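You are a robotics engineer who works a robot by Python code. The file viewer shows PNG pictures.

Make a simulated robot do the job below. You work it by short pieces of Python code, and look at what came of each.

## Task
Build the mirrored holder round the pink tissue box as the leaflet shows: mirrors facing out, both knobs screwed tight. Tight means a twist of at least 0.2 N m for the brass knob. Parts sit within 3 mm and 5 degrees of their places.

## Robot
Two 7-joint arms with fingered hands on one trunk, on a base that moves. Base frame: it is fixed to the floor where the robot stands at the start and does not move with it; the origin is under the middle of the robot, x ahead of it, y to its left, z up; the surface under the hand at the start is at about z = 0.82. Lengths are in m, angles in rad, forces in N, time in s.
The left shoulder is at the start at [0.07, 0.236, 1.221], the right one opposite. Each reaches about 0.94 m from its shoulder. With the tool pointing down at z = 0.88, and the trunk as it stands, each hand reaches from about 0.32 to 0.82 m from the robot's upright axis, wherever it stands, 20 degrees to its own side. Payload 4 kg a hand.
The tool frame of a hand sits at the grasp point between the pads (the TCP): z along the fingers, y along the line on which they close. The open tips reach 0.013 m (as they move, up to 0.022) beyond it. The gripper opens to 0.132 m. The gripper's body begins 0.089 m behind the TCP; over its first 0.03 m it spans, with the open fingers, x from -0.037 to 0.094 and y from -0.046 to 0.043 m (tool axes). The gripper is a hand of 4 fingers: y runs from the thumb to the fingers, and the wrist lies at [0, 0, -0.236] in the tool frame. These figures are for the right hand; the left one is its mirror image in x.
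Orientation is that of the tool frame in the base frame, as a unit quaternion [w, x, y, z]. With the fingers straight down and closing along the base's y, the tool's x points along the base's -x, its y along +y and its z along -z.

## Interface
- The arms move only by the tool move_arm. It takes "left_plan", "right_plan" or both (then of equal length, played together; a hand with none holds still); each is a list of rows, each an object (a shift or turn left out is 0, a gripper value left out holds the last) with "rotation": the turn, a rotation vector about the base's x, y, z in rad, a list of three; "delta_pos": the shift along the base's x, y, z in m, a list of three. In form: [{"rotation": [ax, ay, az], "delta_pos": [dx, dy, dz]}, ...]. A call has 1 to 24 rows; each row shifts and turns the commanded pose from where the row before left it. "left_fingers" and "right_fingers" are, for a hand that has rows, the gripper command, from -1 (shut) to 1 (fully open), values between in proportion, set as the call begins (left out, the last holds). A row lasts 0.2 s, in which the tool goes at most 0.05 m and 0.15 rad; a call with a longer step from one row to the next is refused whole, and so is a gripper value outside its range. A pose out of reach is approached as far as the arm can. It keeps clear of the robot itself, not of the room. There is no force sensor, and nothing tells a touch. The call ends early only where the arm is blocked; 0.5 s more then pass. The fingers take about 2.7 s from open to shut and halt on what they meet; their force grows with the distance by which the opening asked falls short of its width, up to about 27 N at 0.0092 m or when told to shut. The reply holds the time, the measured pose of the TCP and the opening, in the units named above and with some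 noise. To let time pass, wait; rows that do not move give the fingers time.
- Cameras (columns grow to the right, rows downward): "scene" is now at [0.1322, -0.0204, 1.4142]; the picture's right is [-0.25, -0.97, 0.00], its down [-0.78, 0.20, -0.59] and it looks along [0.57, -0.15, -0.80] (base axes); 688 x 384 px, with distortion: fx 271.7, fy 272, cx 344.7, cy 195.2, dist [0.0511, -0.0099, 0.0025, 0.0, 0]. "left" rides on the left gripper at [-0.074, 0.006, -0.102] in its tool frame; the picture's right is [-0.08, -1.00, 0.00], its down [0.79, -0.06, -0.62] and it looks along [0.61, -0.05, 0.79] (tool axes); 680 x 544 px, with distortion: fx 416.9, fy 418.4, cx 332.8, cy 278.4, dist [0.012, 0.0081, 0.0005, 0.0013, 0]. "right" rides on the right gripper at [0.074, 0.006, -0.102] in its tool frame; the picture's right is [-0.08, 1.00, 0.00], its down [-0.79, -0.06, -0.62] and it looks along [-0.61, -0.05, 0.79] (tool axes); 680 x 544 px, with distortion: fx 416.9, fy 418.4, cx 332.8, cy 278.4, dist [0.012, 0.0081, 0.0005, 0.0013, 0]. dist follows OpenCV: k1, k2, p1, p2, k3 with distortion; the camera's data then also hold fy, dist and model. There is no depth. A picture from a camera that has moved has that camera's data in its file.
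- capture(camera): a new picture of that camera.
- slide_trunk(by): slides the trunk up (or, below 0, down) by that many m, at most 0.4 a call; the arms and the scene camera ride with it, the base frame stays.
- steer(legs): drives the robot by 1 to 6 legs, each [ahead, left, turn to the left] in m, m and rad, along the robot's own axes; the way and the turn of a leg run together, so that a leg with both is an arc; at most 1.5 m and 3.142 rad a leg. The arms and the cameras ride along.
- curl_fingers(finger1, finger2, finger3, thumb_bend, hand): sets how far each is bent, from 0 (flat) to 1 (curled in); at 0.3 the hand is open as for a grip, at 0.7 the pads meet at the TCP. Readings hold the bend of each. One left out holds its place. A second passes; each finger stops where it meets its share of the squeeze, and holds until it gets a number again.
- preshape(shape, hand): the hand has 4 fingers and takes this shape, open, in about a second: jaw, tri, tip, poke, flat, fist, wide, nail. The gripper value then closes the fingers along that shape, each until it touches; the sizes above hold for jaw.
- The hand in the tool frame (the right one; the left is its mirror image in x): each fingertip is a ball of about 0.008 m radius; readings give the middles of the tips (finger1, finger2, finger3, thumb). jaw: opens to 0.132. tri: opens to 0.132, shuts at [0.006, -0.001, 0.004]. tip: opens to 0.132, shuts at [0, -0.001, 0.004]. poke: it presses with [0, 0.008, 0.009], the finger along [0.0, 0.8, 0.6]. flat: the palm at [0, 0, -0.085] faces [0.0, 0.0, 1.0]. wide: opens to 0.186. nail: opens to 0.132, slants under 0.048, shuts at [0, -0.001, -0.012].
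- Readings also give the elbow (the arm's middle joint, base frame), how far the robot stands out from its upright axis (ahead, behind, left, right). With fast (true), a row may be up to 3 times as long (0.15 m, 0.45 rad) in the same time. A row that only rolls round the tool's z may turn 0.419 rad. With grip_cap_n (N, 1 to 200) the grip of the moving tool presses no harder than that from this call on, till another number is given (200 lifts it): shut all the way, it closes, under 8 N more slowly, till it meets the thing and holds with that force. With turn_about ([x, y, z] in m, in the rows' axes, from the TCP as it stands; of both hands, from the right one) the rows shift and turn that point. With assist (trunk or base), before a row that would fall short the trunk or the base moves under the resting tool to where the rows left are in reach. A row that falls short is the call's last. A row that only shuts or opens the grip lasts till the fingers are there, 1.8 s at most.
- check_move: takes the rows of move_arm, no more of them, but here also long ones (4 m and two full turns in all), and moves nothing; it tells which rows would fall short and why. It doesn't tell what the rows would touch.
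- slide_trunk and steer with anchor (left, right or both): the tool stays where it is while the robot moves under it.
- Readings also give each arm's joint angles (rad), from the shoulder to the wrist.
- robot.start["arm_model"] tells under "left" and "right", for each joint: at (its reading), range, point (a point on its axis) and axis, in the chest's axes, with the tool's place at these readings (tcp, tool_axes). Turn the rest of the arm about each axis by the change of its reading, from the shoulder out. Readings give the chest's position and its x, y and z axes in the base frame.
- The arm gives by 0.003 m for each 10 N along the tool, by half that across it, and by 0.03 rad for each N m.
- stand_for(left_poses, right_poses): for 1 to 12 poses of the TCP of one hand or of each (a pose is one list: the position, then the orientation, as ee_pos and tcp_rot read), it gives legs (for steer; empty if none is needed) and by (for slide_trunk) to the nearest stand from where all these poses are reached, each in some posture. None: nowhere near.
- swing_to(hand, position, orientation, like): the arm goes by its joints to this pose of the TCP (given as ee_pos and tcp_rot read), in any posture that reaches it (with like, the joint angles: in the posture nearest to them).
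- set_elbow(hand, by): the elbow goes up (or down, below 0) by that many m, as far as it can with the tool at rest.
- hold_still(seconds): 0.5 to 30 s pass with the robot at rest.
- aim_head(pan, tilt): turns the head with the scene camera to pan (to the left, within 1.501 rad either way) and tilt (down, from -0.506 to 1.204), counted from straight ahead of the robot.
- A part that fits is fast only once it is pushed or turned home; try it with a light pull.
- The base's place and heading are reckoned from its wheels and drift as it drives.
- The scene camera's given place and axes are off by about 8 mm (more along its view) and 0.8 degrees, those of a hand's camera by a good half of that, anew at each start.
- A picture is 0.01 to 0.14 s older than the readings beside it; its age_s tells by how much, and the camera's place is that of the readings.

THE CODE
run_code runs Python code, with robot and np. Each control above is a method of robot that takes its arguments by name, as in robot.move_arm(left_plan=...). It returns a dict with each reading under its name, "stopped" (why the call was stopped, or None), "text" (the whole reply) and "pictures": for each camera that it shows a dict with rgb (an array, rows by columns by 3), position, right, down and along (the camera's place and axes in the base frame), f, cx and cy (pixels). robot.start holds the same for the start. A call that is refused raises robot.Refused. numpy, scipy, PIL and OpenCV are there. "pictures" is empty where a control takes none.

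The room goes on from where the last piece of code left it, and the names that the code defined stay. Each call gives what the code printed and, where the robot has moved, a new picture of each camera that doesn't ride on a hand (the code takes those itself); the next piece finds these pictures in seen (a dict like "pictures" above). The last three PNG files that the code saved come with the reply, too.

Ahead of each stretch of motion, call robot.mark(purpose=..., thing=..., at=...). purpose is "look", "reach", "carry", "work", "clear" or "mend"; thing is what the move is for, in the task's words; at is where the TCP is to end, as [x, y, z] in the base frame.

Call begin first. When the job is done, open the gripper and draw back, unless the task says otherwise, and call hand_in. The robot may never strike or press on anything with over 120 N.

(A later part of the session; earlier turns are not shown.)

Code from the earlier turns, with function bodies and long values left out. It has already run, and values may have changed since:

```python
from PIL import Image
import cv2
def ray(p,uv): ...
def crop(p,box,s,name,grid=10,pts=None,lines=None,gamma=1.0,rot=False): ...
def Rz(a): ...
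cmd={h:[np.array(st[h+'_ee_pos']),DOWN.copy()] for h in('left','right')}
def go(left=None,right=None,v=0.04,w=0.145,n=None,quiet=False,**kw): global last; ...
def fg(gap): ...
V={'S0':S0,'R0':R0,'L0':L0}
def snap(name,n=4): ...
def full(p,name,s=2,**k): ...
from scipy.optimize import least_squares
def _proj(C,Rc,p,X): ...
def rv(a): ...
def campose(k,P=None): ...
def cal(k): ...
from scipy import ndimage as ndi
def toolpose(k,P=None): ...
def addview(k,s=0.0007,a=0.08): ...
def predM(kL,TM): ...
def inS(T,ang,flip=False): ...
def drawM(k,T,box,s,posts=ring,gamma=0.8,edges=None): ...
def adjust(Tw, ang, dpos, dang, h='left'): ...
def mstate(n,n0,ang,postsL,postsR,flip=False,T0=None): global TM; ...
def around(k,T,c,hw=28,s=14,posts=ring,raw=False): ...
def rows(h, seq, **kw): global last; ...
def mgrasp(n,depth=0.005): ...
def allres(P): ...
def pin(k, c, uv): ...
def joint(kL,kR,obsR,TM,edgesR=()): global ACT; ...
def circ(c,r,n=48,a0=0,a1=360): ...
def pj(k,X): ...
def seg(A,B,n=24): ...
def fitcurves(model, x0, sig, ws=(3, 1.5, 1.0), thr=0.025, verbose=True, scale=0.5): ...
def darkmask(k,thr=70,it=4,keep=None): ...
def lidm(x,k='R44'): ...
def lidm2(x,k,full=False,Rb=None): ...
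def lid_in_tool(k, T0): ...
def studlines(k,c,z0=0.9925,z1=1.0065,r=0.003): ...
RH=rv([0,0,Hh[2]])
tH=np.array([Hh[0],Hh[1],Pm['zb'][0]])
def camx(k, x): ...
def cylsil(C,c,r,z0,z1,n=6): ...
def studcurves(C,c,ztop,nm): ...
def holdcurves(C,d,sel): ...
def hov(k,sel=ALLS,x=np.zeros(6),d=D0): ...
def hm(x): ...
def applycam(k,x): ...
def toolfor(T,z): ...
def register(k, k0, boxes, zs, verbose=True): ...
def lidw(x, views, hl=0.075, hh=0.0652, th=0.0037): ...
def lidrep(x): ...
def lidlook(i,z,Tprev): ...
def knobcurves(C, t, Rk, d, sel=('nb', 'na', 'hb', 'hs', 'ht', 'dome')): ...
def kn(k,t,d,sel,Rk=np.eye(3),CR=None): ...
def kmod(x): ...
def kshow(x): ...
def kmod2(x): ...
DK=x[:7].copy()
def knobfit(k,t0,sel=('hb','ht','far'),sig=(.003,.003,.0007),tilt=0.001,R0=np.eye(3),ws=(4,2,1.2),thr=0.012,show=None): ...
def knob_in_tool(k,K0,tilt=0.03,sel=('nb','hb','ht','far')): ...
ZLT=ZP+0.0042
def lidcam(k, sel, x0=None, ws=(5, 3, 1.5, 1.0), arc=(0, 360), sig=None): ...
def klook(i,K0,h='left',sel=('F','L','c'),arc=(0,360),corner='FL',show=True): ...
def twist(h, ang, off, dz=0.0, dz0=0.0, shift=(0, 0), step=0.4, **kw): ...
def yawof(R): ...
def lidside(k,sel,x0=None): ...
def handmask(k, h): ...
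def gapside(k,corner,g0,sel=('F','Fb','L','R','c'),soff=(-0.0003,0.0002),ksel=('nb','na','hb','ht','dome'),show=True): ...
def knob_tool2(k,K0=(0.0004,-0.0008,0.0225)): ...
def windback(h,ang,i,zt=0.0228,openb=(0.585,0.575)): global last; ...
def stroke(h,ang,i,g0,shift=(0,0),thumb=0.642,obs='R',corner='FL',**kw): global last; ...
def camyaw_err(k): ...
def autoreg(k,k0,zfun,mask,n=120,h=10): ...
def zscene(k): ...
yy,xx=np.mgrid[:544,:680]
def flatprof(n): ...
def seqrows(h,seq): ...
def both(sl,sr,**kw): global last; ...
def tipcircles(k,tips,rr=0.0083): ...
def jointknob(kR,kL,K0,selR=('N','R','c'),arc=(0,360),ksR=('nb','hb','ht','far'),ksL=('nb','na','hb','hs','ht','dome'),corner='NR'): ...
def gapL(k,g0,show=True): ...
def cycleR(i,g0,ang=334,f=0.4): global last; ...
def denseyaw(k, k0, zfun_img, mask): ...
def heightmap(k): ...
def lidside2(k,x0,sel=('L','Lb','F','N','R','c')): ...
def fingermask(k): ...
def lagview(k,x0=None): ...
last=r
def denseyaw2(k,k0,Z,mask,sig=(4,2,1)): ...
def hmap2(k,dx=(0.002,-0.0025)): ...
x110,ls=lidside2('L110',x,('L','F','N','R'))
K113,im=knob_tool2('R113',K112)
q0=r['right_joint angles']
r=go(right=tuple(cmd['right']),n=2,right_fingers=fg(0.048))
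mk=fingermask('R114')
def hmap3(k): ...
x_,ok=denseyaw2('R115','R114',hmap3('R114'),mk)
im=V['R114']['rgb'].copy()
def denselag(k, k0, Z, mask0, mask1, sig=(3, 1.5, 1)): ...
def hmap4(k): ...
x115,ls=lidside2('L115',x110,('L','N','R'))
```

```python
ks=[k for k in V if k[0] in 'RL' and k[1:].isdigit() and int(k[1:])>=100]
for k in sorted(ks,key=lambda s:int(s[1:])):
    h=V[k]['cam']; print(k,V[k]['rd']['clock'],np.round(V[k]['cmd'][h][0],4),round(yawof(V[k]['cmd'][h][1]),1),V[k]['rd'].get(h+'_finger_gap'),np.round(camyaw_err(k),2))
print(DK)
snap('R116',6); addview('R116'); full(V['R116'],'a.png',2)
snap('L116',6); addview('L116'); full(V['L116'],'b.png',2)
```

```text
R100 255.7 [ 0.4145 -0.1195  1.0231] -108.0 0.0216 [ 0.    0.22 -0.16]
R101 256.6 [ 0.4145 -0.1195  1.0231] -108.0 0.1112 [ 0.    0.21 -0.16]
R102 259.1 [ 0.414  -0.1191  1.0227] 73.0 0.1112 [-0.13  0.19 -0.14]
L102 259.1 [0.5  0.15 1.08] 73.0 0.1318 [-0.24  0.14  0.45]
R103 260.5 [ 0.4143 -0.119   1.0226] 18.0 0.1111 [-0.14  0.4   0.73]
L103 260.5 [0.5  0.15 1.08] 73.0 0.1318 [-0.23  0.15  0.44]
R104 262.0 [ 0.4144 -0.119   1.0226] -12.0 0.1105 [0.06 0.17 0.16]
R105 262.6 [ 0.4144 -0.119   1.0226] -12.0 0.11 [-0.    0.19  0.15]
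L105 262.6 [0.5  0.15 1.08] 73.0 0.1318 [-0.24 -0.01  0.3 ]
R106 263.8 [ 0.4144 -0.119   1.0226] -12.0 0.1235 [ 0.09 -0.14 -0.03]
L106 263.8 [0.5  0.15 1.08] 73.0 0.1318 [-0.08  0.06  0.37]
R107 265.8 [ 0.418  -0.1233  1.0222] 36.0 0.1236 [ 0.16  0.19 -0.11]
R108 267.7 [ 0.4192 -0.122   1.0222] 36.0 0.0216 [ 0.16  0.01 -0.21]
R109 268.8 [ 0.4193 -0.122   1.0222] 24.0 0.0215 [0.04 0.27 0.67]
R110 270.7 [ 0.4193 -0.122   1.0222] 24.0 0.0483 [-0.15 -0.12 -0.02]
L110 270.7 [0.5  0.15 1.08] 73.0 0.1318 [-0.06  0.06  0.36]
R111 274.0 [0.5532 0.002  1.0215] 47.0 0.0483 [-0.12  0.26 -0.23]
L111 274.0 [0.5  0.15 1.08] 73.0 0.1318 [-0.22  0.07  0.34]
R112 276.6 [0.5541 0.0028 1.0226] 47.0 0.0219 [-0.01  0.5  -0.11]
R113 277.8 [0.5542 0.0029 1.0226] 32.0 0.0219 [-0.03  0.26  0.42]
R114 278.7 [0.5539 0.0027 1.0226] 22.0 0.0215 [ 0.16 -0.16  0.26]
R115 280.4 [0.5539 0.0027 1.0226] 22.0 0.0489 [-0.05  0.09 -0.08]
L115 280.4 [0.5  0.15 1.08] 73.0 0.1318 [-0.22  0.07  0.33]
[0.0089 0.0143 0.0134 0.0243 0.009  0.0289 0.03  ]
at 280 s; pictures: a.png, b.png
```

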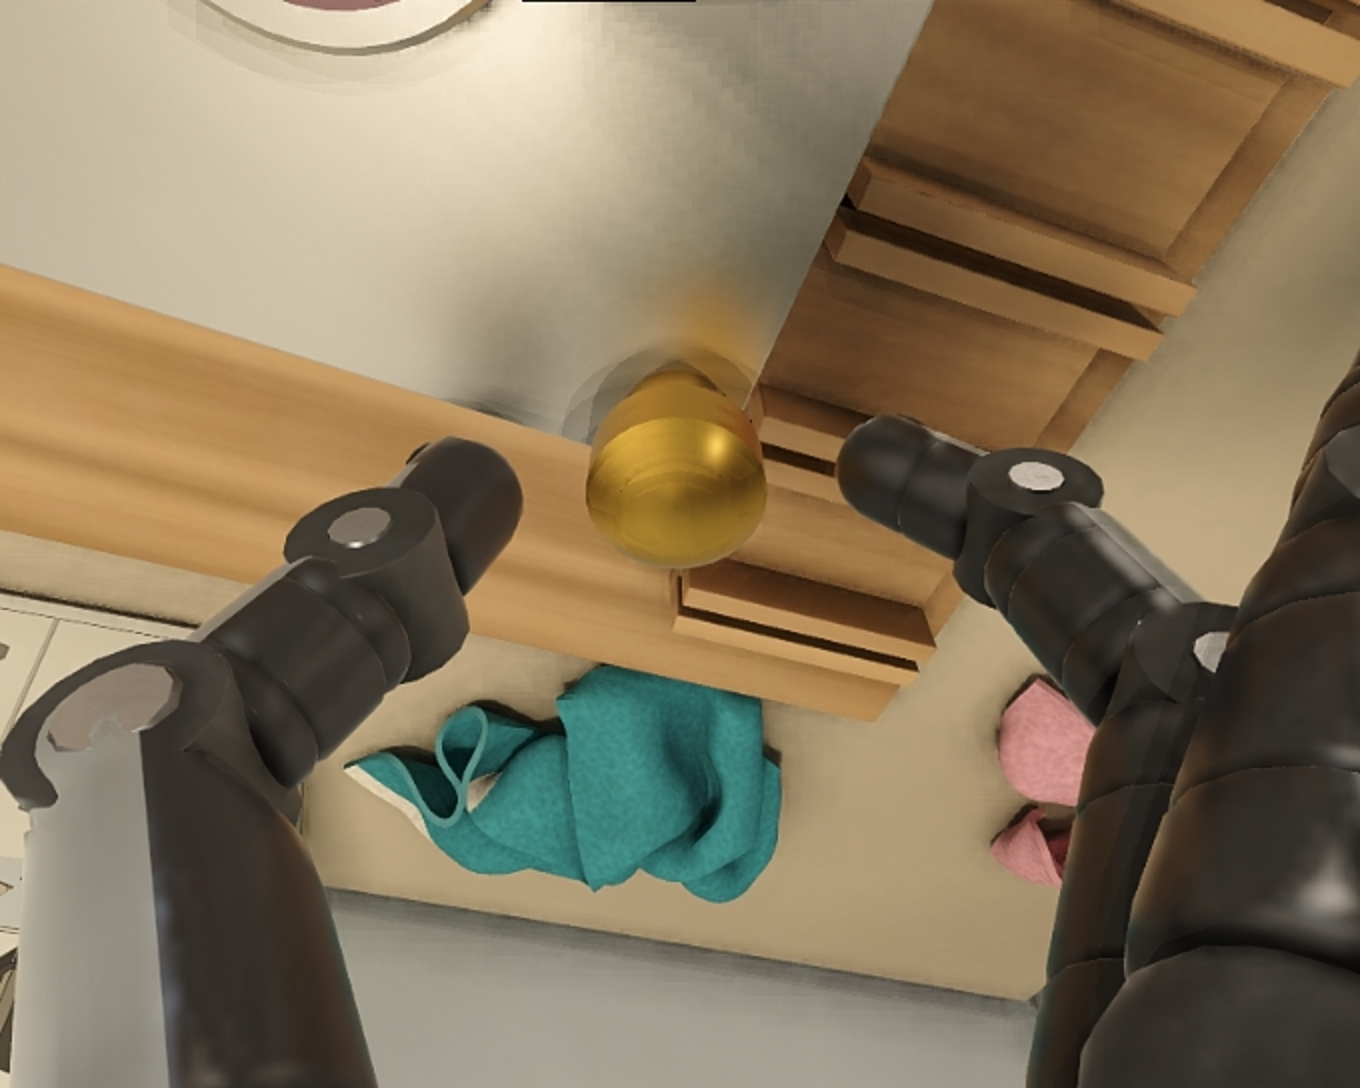

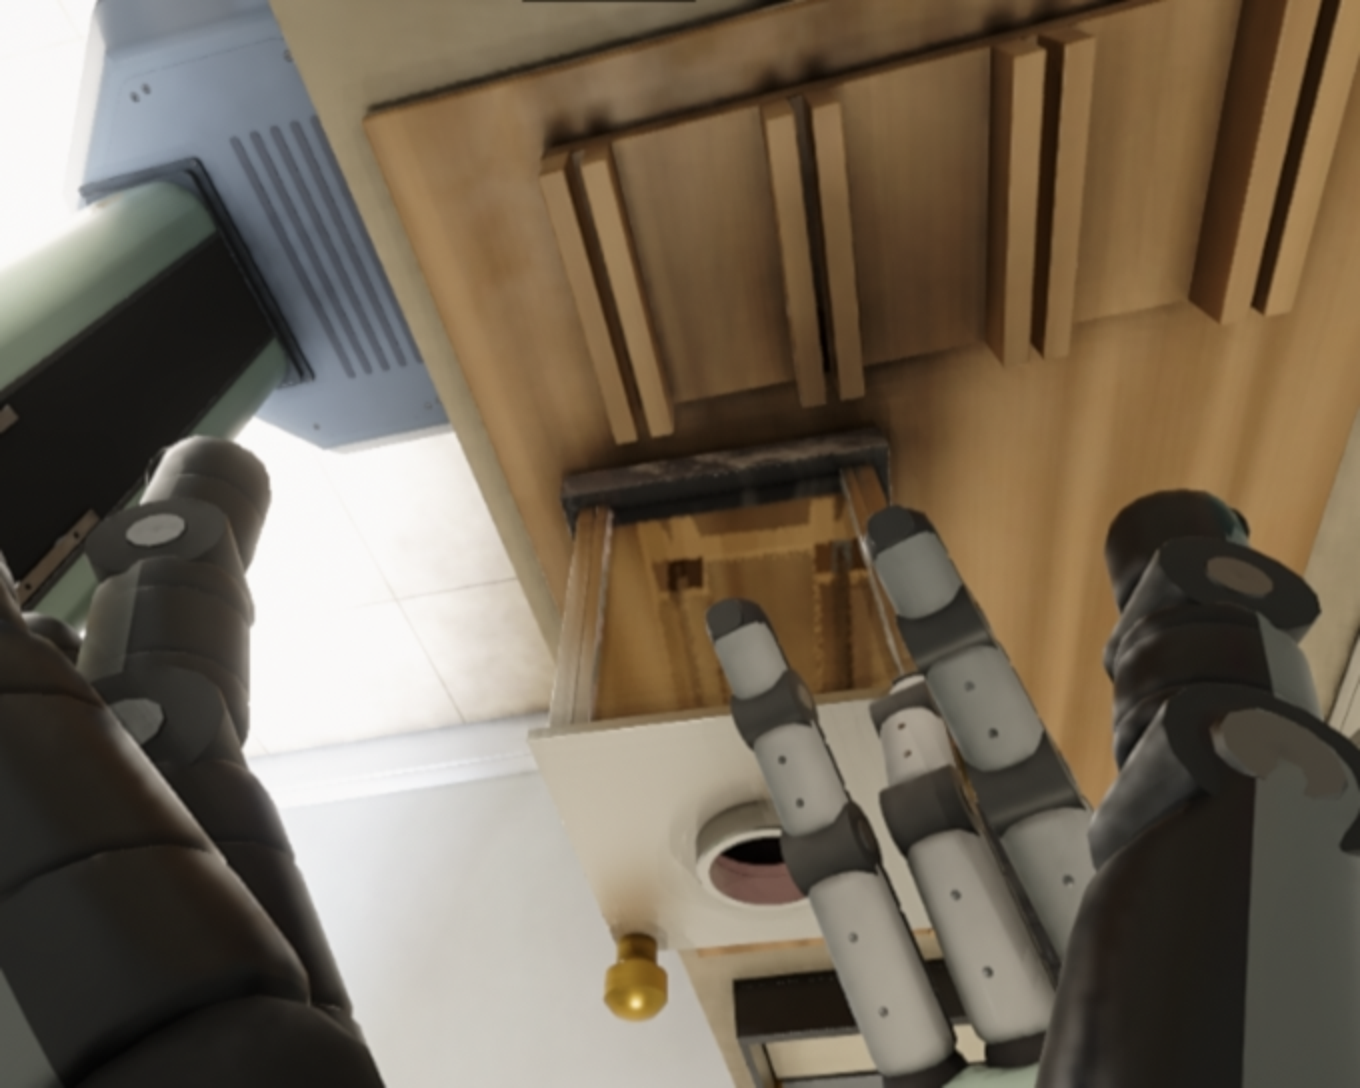

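```python
from PIL import Image
def topview(k,K0=(0.0004,-0.0008,0.0235),N=400,Rm=0.0135):
    K,_=knob_tool2(k,K0); tp,Rp=toolpose(k); F=tp+Rp@K
    g=np.linspace(-Rm,Rm,N); X,Y=np.meshgrid(g,-g); r=np.hypot(X,Y)
    z=np.interp(r,[0,0.005,DK[4],0.0118,DK[2]],[DK[6],DK[6]-0.0003,DK[5],0.0270,DK[3]])
    P=np.c_[F[0]+X.ravel(),F[1]+Y.ravel(),F[2]+z.ravel()]
    uv=pj(k,P); im=V[k]['rgb'].astype(np.float32)
    out=np.stack([ndi.map_coordinates(im[...,c],[uv[:,1],uv[:,0]],order=3) for c in range(3)],-1).reshape(N,N,3)
    return out,r<Rm
T={}
for k in ['R111','R112','R113','R114','R115','R116']:
    T[k]=topview(k)
def hpv(o):
    g=np.log(o[...,0]+o[...,1]+5); h=ndi.gaussian_filter(g,2)-ndi.gaussian_filter(g,8); return h
row1=np.hstack([np.clip(T[k][0],0,255) for k in ['R111','R113','R116']]).astype(np.uint8)
row2=np.hstack([np.repeat(np.clip(128+hpv(T[k][0])*4000,0,255)[...,None],3,2) for k in ['R111','R113','R116']]).astype(np.uint8)
row3=np.hstack([np.repeat(np.clip(128+hpv(T[k][0])*4000,0,255)[...,None],3,2) for k in ['R112','R114','R115']]).astype(np.uint8)
Image.fromarray(np.vstack([row1,row2,row3])).save('a.png')
```

```text
R111 score 17 foot in tool [-0.81 -1.81 24.37]
R112 score 34 foot in tool [ 0.41 -0.66 23.04]
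R113 score 34 foot in tool [ 1.18 -0.55 22.97]
R114 score 14 foot in tool [ 1.46 -0.77 22.73]
R115 score 42 foot in tool [-0.07 -0.23 23.42]
R116 score 41 foot in tool [-0.05 -0.23 23.38]
at 280 s; pictures: t.png, a.png
```

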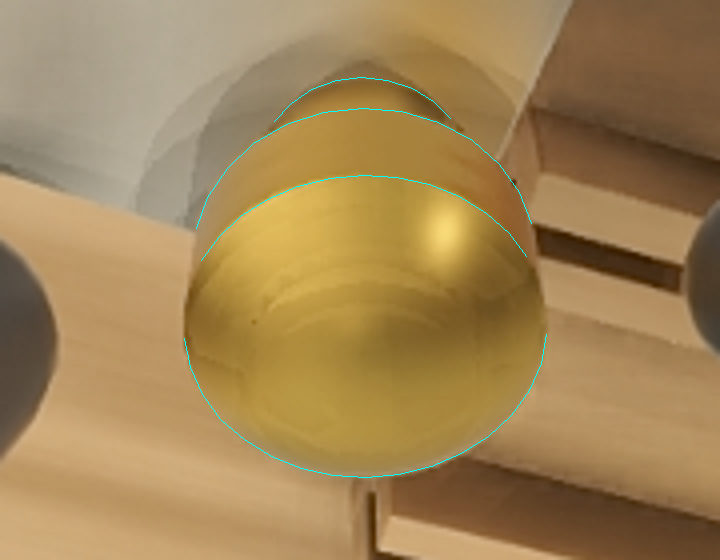

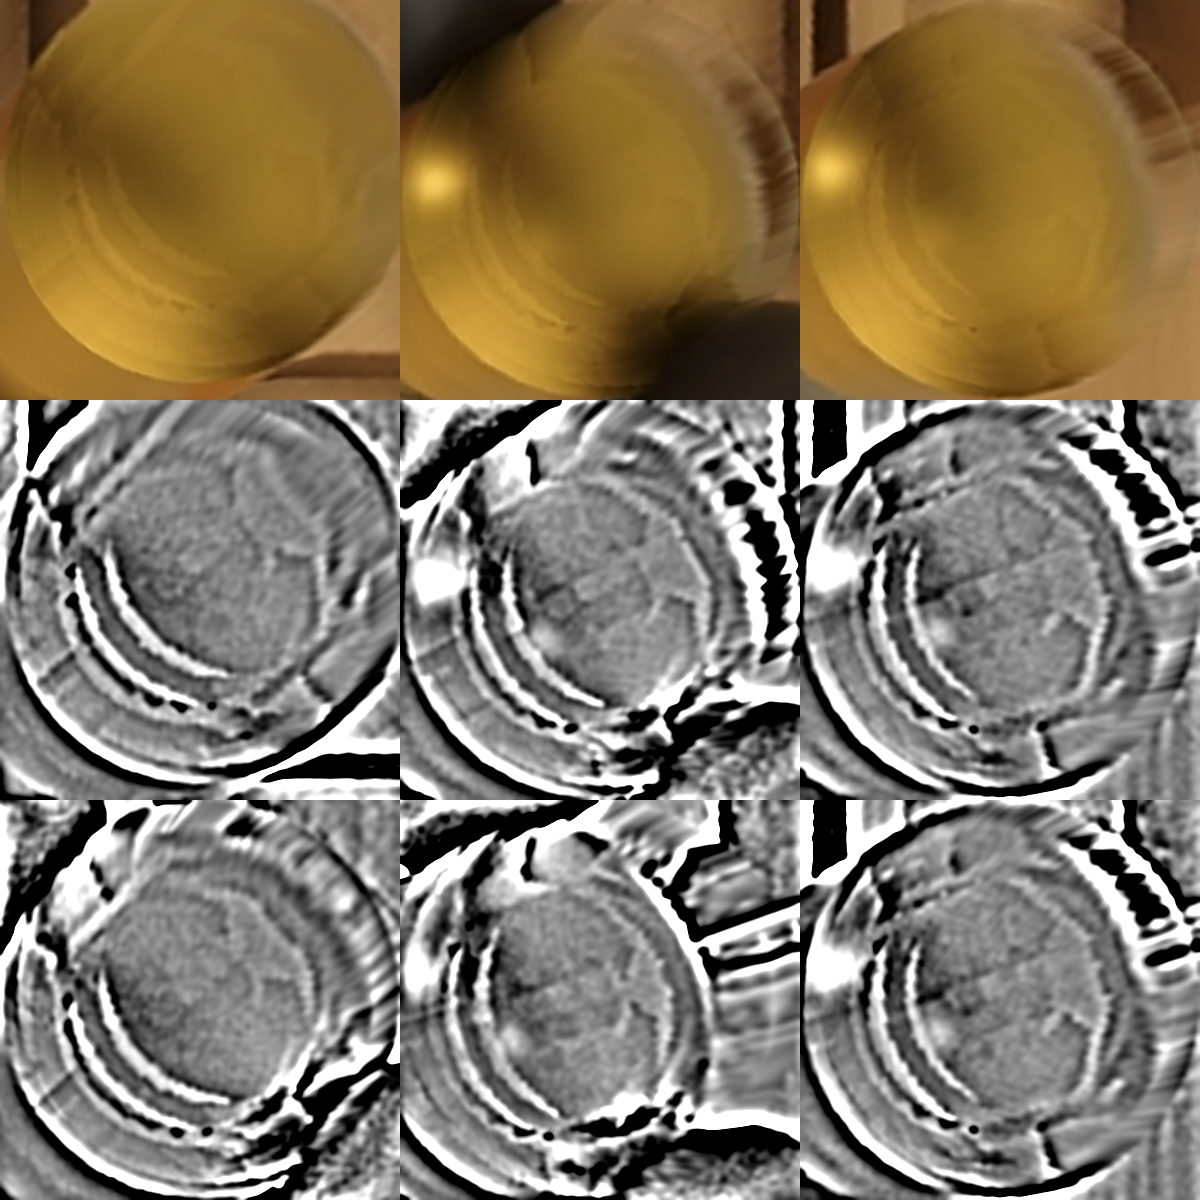

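```python
def kcrop(k,K0=(0.0,-0.0003,0.0235)):
    tp,Rp=toolpose(k); u,v=pj(k,tp+Rp@np.array(K0)+[0,0,0.026])[0]; u,v=int(round(u)),int(round(v))
    o=V[k]['rgb'][v-60:v+60,u-60:u+60].astype(np.float32); o=cv2.resize(o,(360,360),interpolation=cv2.INTER_CUBIC)
    g=np.log(o[...,0]+o[...,1]+5); h=ndi.gaussian_filter(g,2)-ndi.gaussian_filter(g,8)
    im=np.repeat(np.clip(128+h*4000,0,255)[...,None],3,2).astype(np.uint8).copy(); cv2.putText(im,k,(5,25),0,0.8,(255,0,0),2); return im
ks=['R101','R102','R106','R107','R110','R111','R112','R116']
ims=[kcrop(k) for k in ks]
Image.fromarray(np.vstack([np.hstack(ims[:4]),np.hstack(ims[4:])])).save('a.png')
```

```text
at 280 s; pictures: a.png
```

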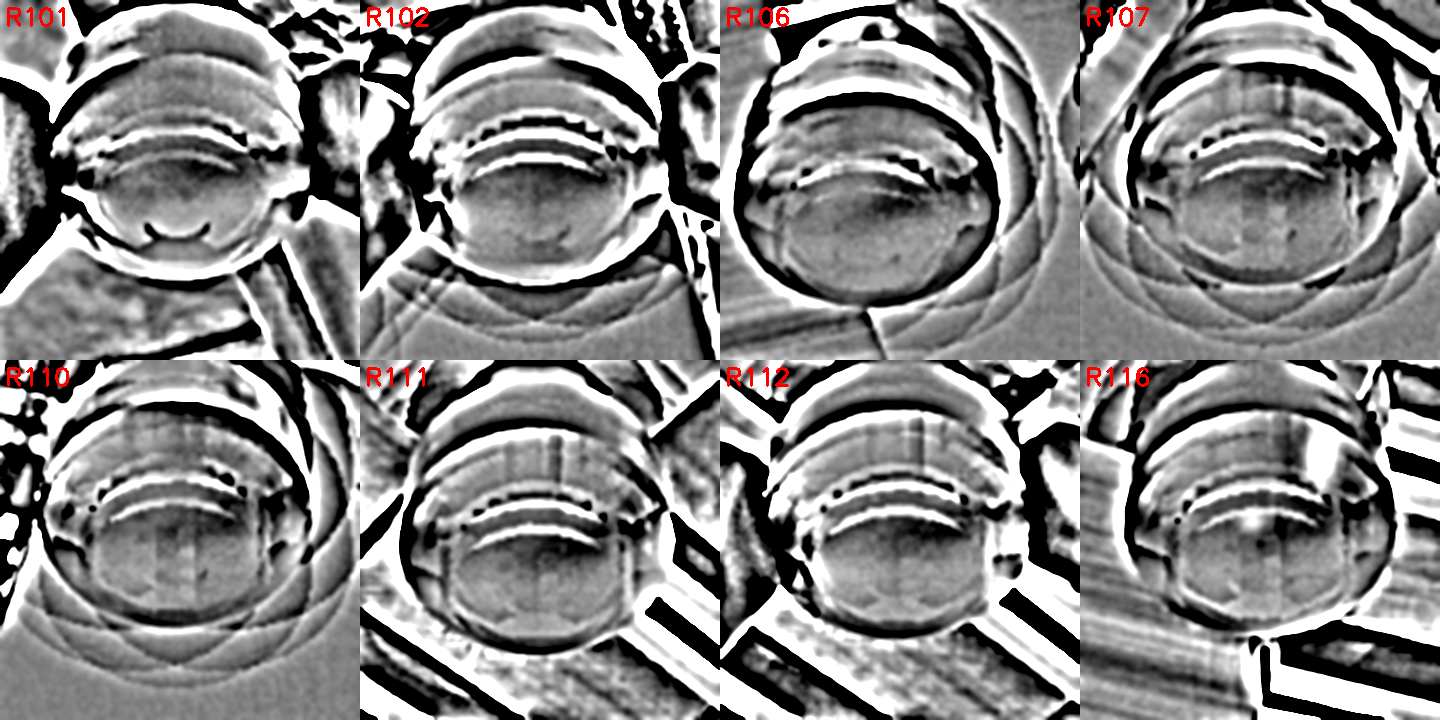

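```python
p,R=cmd['right']
robot.mark(purpose='work',thing='far brass knob',at=[float(x) for x in p])
rows('right',[(p,R)]*7,right_fingers=-1,grip_cap_n=200)
snap('R117',4); addview('R117'); print(np.round(camyaw_err('R117'),2))
K,im=knob_tool2('R117',(0,-0.0004,0.0232))
```

```text
t 283.7 stopped None
  right [0.5548, 0.0024, 1.0211] err mm [ 0.9 -0.3 -1.5] deg [0.11 0.02 0.01] gap 0.0221 q [2.164, 0.138, -1.979, 1.682, -1.185, 0.546, 1.147]
[0.11 0.04 0.05]
R117 score 35 foot in tool [ 0.01 -0.13 22.68]
at 284 s; pictures: scene, t.png
```

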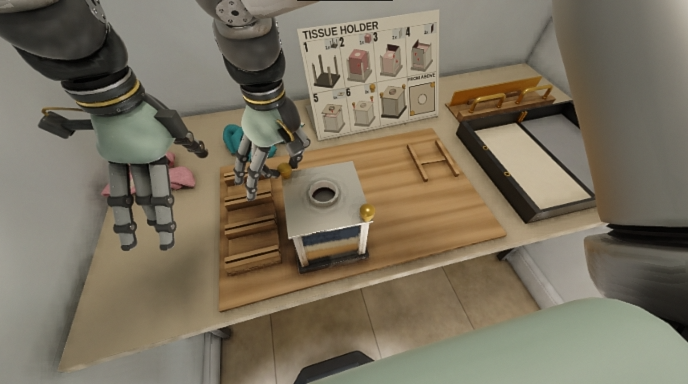

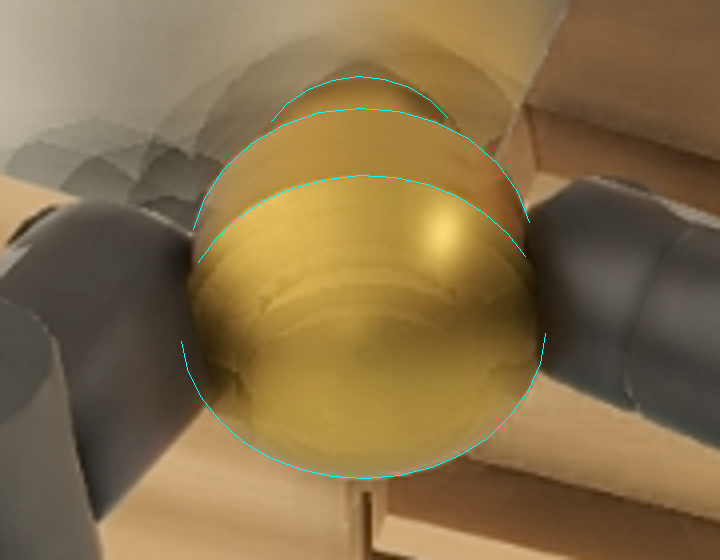

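```python
twist('right',-np.radians(12),(0,-0.0002),step=np.radians(4))
snap('R118',4); addview('R118'); print('yaw err',np.round(camyaw_err('R118'),2))
K,im=knob_tool2('R118',(0.0004,-0.0004,0.0228))
Z=hmap3('R117'); print(mk.shape,mk.mean())
x=denselag('R118','R117',Z,mk,mk)
```

```text
t 284.8 stopped None
  right [0.5553, 0.0021, 1.0205] err mm [ 1.4 -0.6 -2.1] deg [ 0.12 -0.1   0.55] gap 0.0221 q [2.142, 0.145, -1.948, 1.676, -1.222, 0.524, 1.332]
yaw err [ 0.17 -0.13  0.69]
R118 score 17 foot in tool [ 1.06  0.74 23.4 ]
(544, 680) 0.43060121107266436
R117 -> R118 22299 px; shift mm [ 2.11 -1.53 -0.15] turn deg [ 0.124 -0.125  0.966] rms 2.61 of 8.3
at 285 s; pictures: scene, t.png
```

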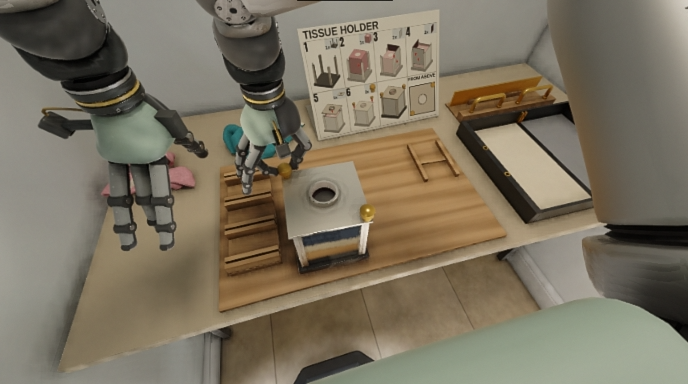

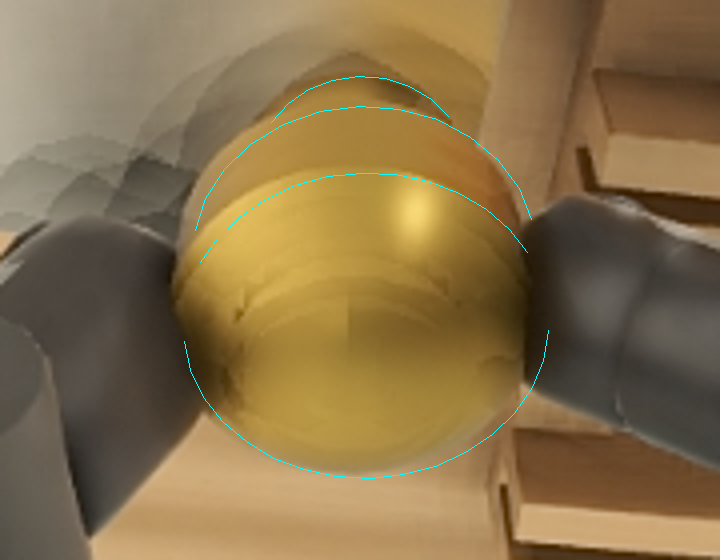

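```python
p,R=cmd['right']
robot.mark(purpose='clear',thing='far brass knob',at=[0.54,-0.27,1.09])
rows('right',[(p,R)]*4,right_fingers=fg(0.056))
snap('R119',4); addview('R119'); print('yaw err',np.round(camyaw_err('R119'),2))
x,ok=denseyaw2('R119','R118',hmap3('R118'),mk)
K,im=knob_tool2('R119',(0.0,-0.0003,0.0233))
print(last['right_fingertips'])
```

```text
t 287.1 stopped None
  right [0.5548, 0.0021, 1.0223] err mm [ 0.9 -0.6 -0.3] deg [ 0.02 -0.23  0.33] gap 0.0557 q [2.142, 0.145, -1.948, 1.674, -1.225, 0.525, 1.337]
yaw err [ 0.1  -0.21  0.38]
R118 -> R119 15000 px; shift mm [-1.25  0.56  1.06] turn deg [-0.095 -0.006 -0.445] rms 2.55 of 8.9 => twist 0.26 N m
R119 score 46 foot in tool [ 0.67 -0.44 23.8 ]
[[0.0237, 0.0967, -0.0072], [-0.0006, 0.0349, 0.0049], [-0.0226, 0.1038, -0.0121], [0.0, -0.0372, 0.0025]]
at 287 s; pictures: scene, t.png
```

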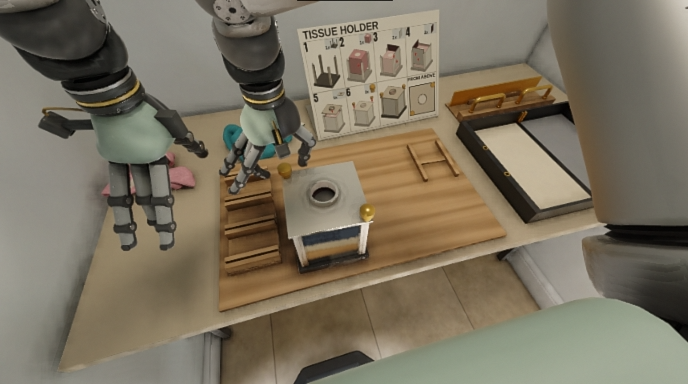

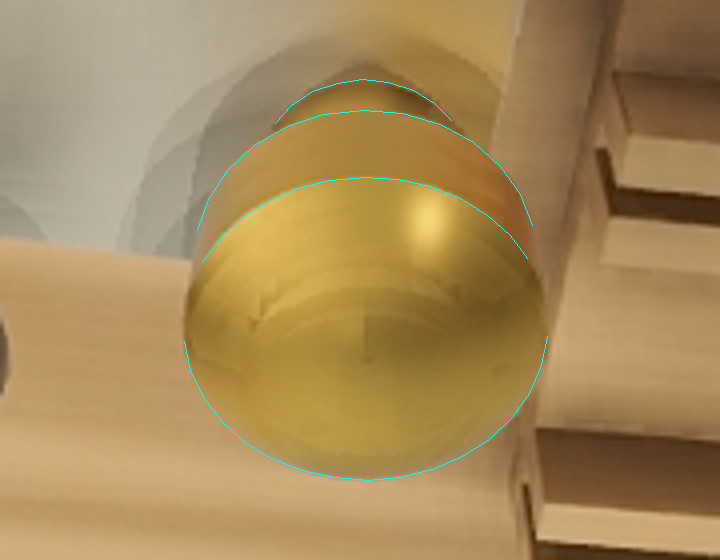

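```python
p,R=cmd['right']
robot.mark(purpose='clear',thing='mirrored holder',at=[0.54,-0.30,1.09])
seq=[(p+[0,0,0.018],R),(p+[0,-0.002,0.042],R),(p+[0,-0.022,0.060],R)]
a=seq[-1][0]; b=np.array([0.54,-0.30,1.09])
for u in [0.14,0.30,0.47,0.64,0.80,0.93,1.0]:
    seq.append((a+(b-a)*u,R))
rows('right',seq,right_fingers=1)
snap('S120',6); addview('S120'); snap('R120',6); addview('R120'); snap('L120',6); addview('L120')
crop(V['S120'],(200,100,480,320),5,'a.png',grid=0); full(V['R120'],'b.png',2); full(V['L120'],'c.png',2)
```

```text
t 290.2 stopped None
  right [0.5407, -0.301, 1.0876] err mm [ 0.7 -1.  -2.4] deg [-0.11 -0.01 -0.13] gap 0.132 q [2.52, 0.775, -2.313, 1.897, -1.375, 0.588, 0.763]
at 290 s; pictures: scene, a.png, b.png, c.png
```

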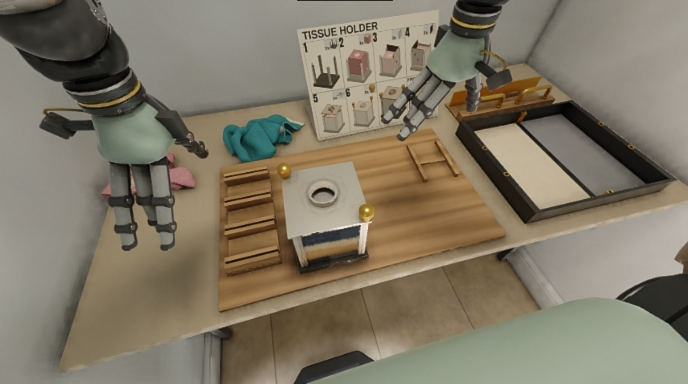

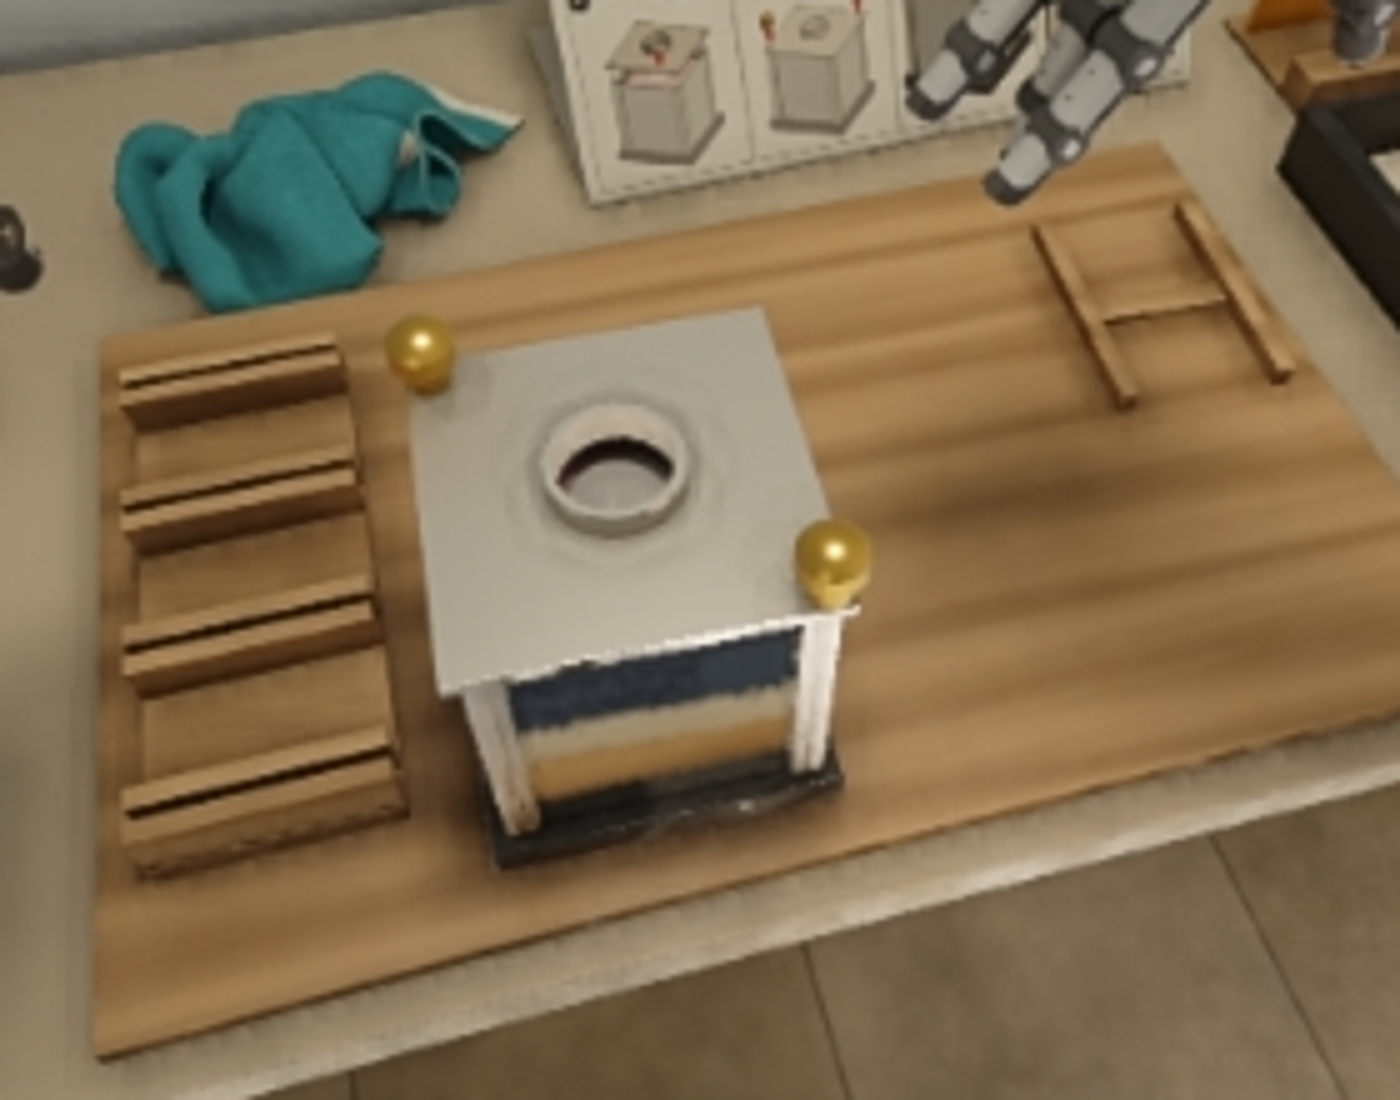

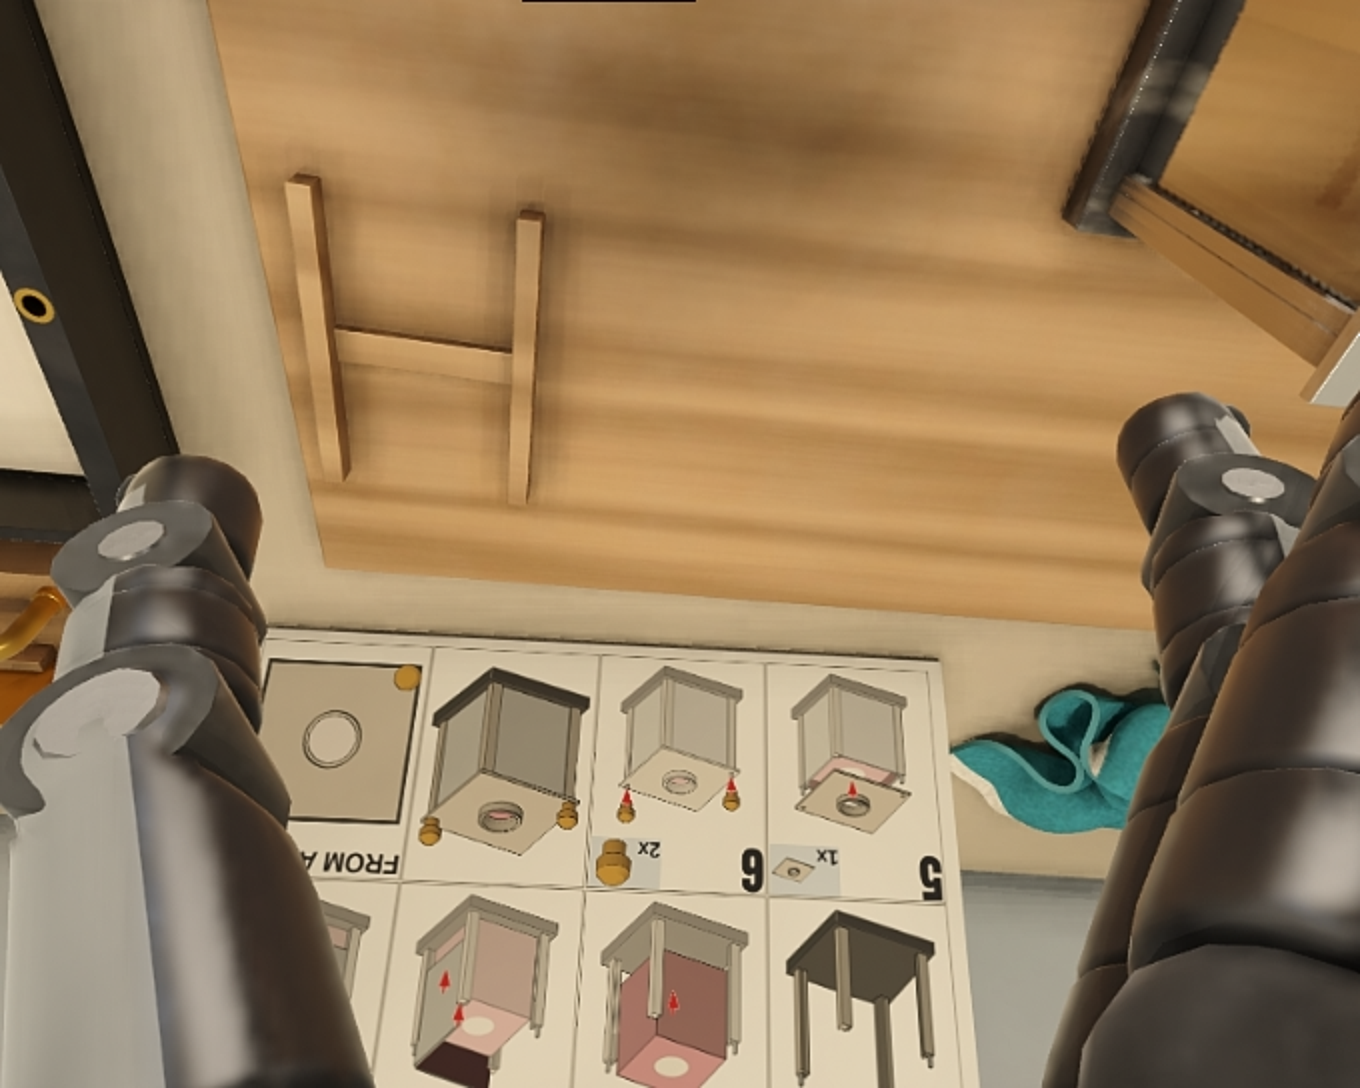

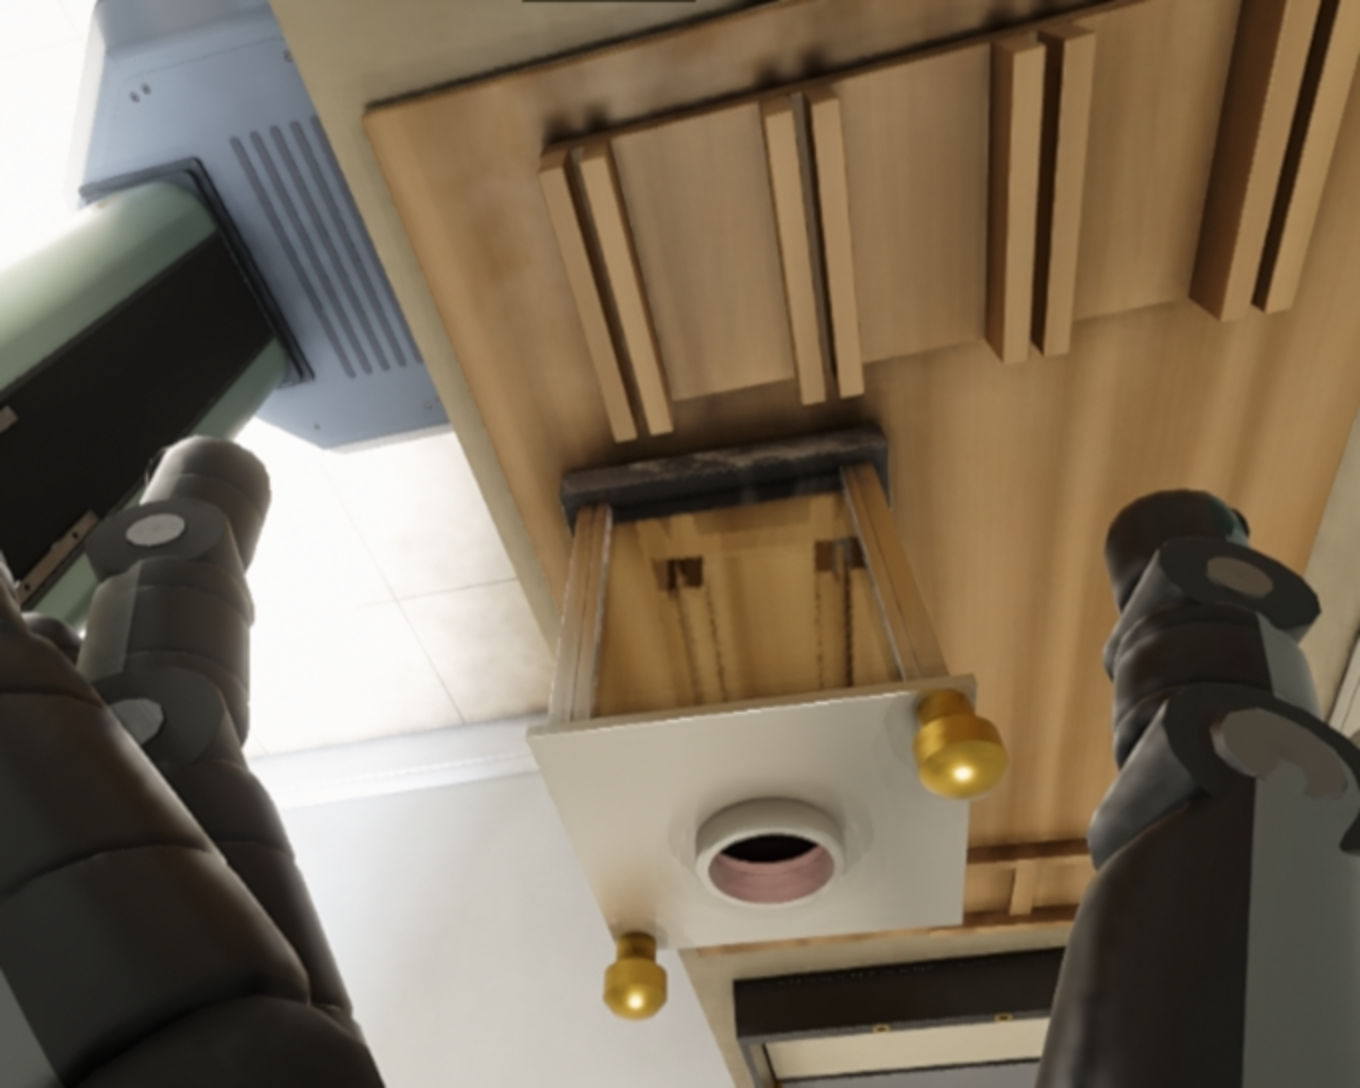

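```python
for k in ['S0','S1','S2','S3','S4','S5','S6','S9','S120']:
    print(k,np.round(V[k]['position'],3),np.round(V[k]['along'],3))
def plan_view(k,z=0.825,x0=0.28,x1=1.05,y0=-0.85,y1=0.55,s=0.0012):
    xs=np.arange(x1,x0,-s); ys=np.arange(y1,y0,-s); Yg,Xg=np.meshgrid(ys,xs)
    uv=pj(k,np.c_[Xg.ravel(),Yg.ravel(),np.full(Xg.size,z)])
    return cv2.remap(V[k]['rgb'],uv[:,0].reshape(Xg.shape).astype(np.float32),uv[:,1].reshape(Xg.shape).astype(np.float32),cv2.INTER_CUBIC)
try:
    A=plan_view('S0')
except Exception as e:
    print(e); A=plan_view('S1')
B=plan_view('S120')
Image.fromarray(np.vstack([A,B])).save('a.png')
for nm,K0 in [('far',(0.5545,0.002,0.9985)),('near',(0.419,-0.122,0.9985))]:
    f=lambda x:kn('L120',x[:3],DK,('nb','hb','ht','far'))
    u,v=pj('L120',np.array(K0)+[0,0,0.012])[0]
    crop(V['L120'],(u-50,v-45,u+50,v+45),7,'b.png' if nm=='far' else 'c.png',grid=0)
```

```text
S0 [ 0.132 -0.02   1.414] [ 0.575 -0.15  -0.804]
S1 [ 0.132 -0.021  1.414] [ 0.575 -0.15  -0.804]
S2 [ 0.185 -0.02   1.414] [ 0.574 -0.15  -0.805]
S3 [ 0.182 -0.02   1.414] [ 0.575 -0.15  -0.804]
S4 [ 0.182 -0.021  1.414] [ 0.575 -0.149 -0.804]
S5 [ 0.183 -0.021  1.415] [ 0.575 -0.149 -0.804]
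S6 [ 0.183 -0.019  1.414] [ 0.575 -0.15  -0.804]
S9 [ 0.183 -0.021  1.413] [ 0.575 -0.149 -0.805]
S120 [ 0.183 -0.02   1.41 ] [ 0.575 -0.15  -0.804]
at 290 s; pictures: a.png, b.png, c.png
```

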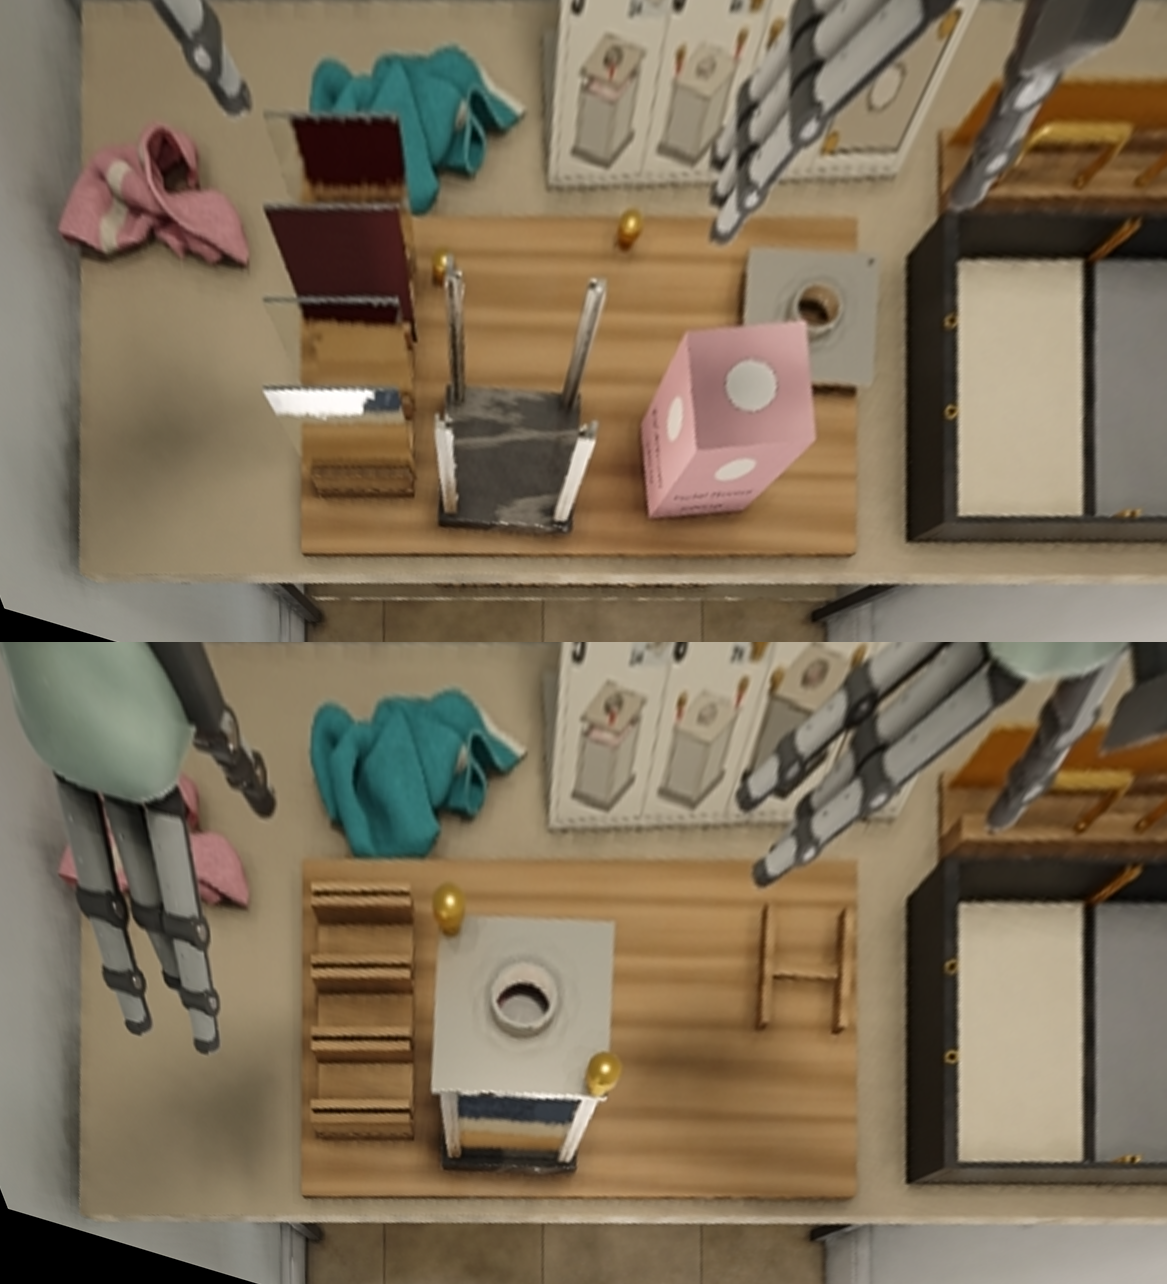

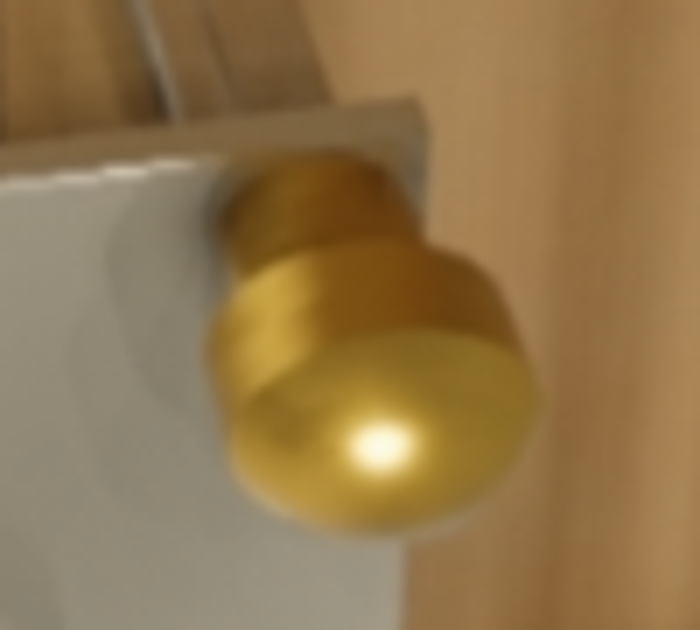

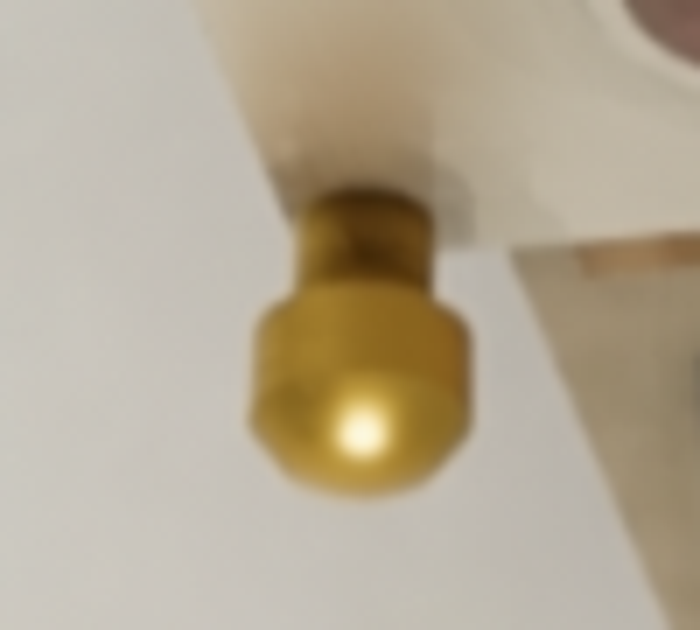

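Request:
hand_in()

```text
Handed in.
```

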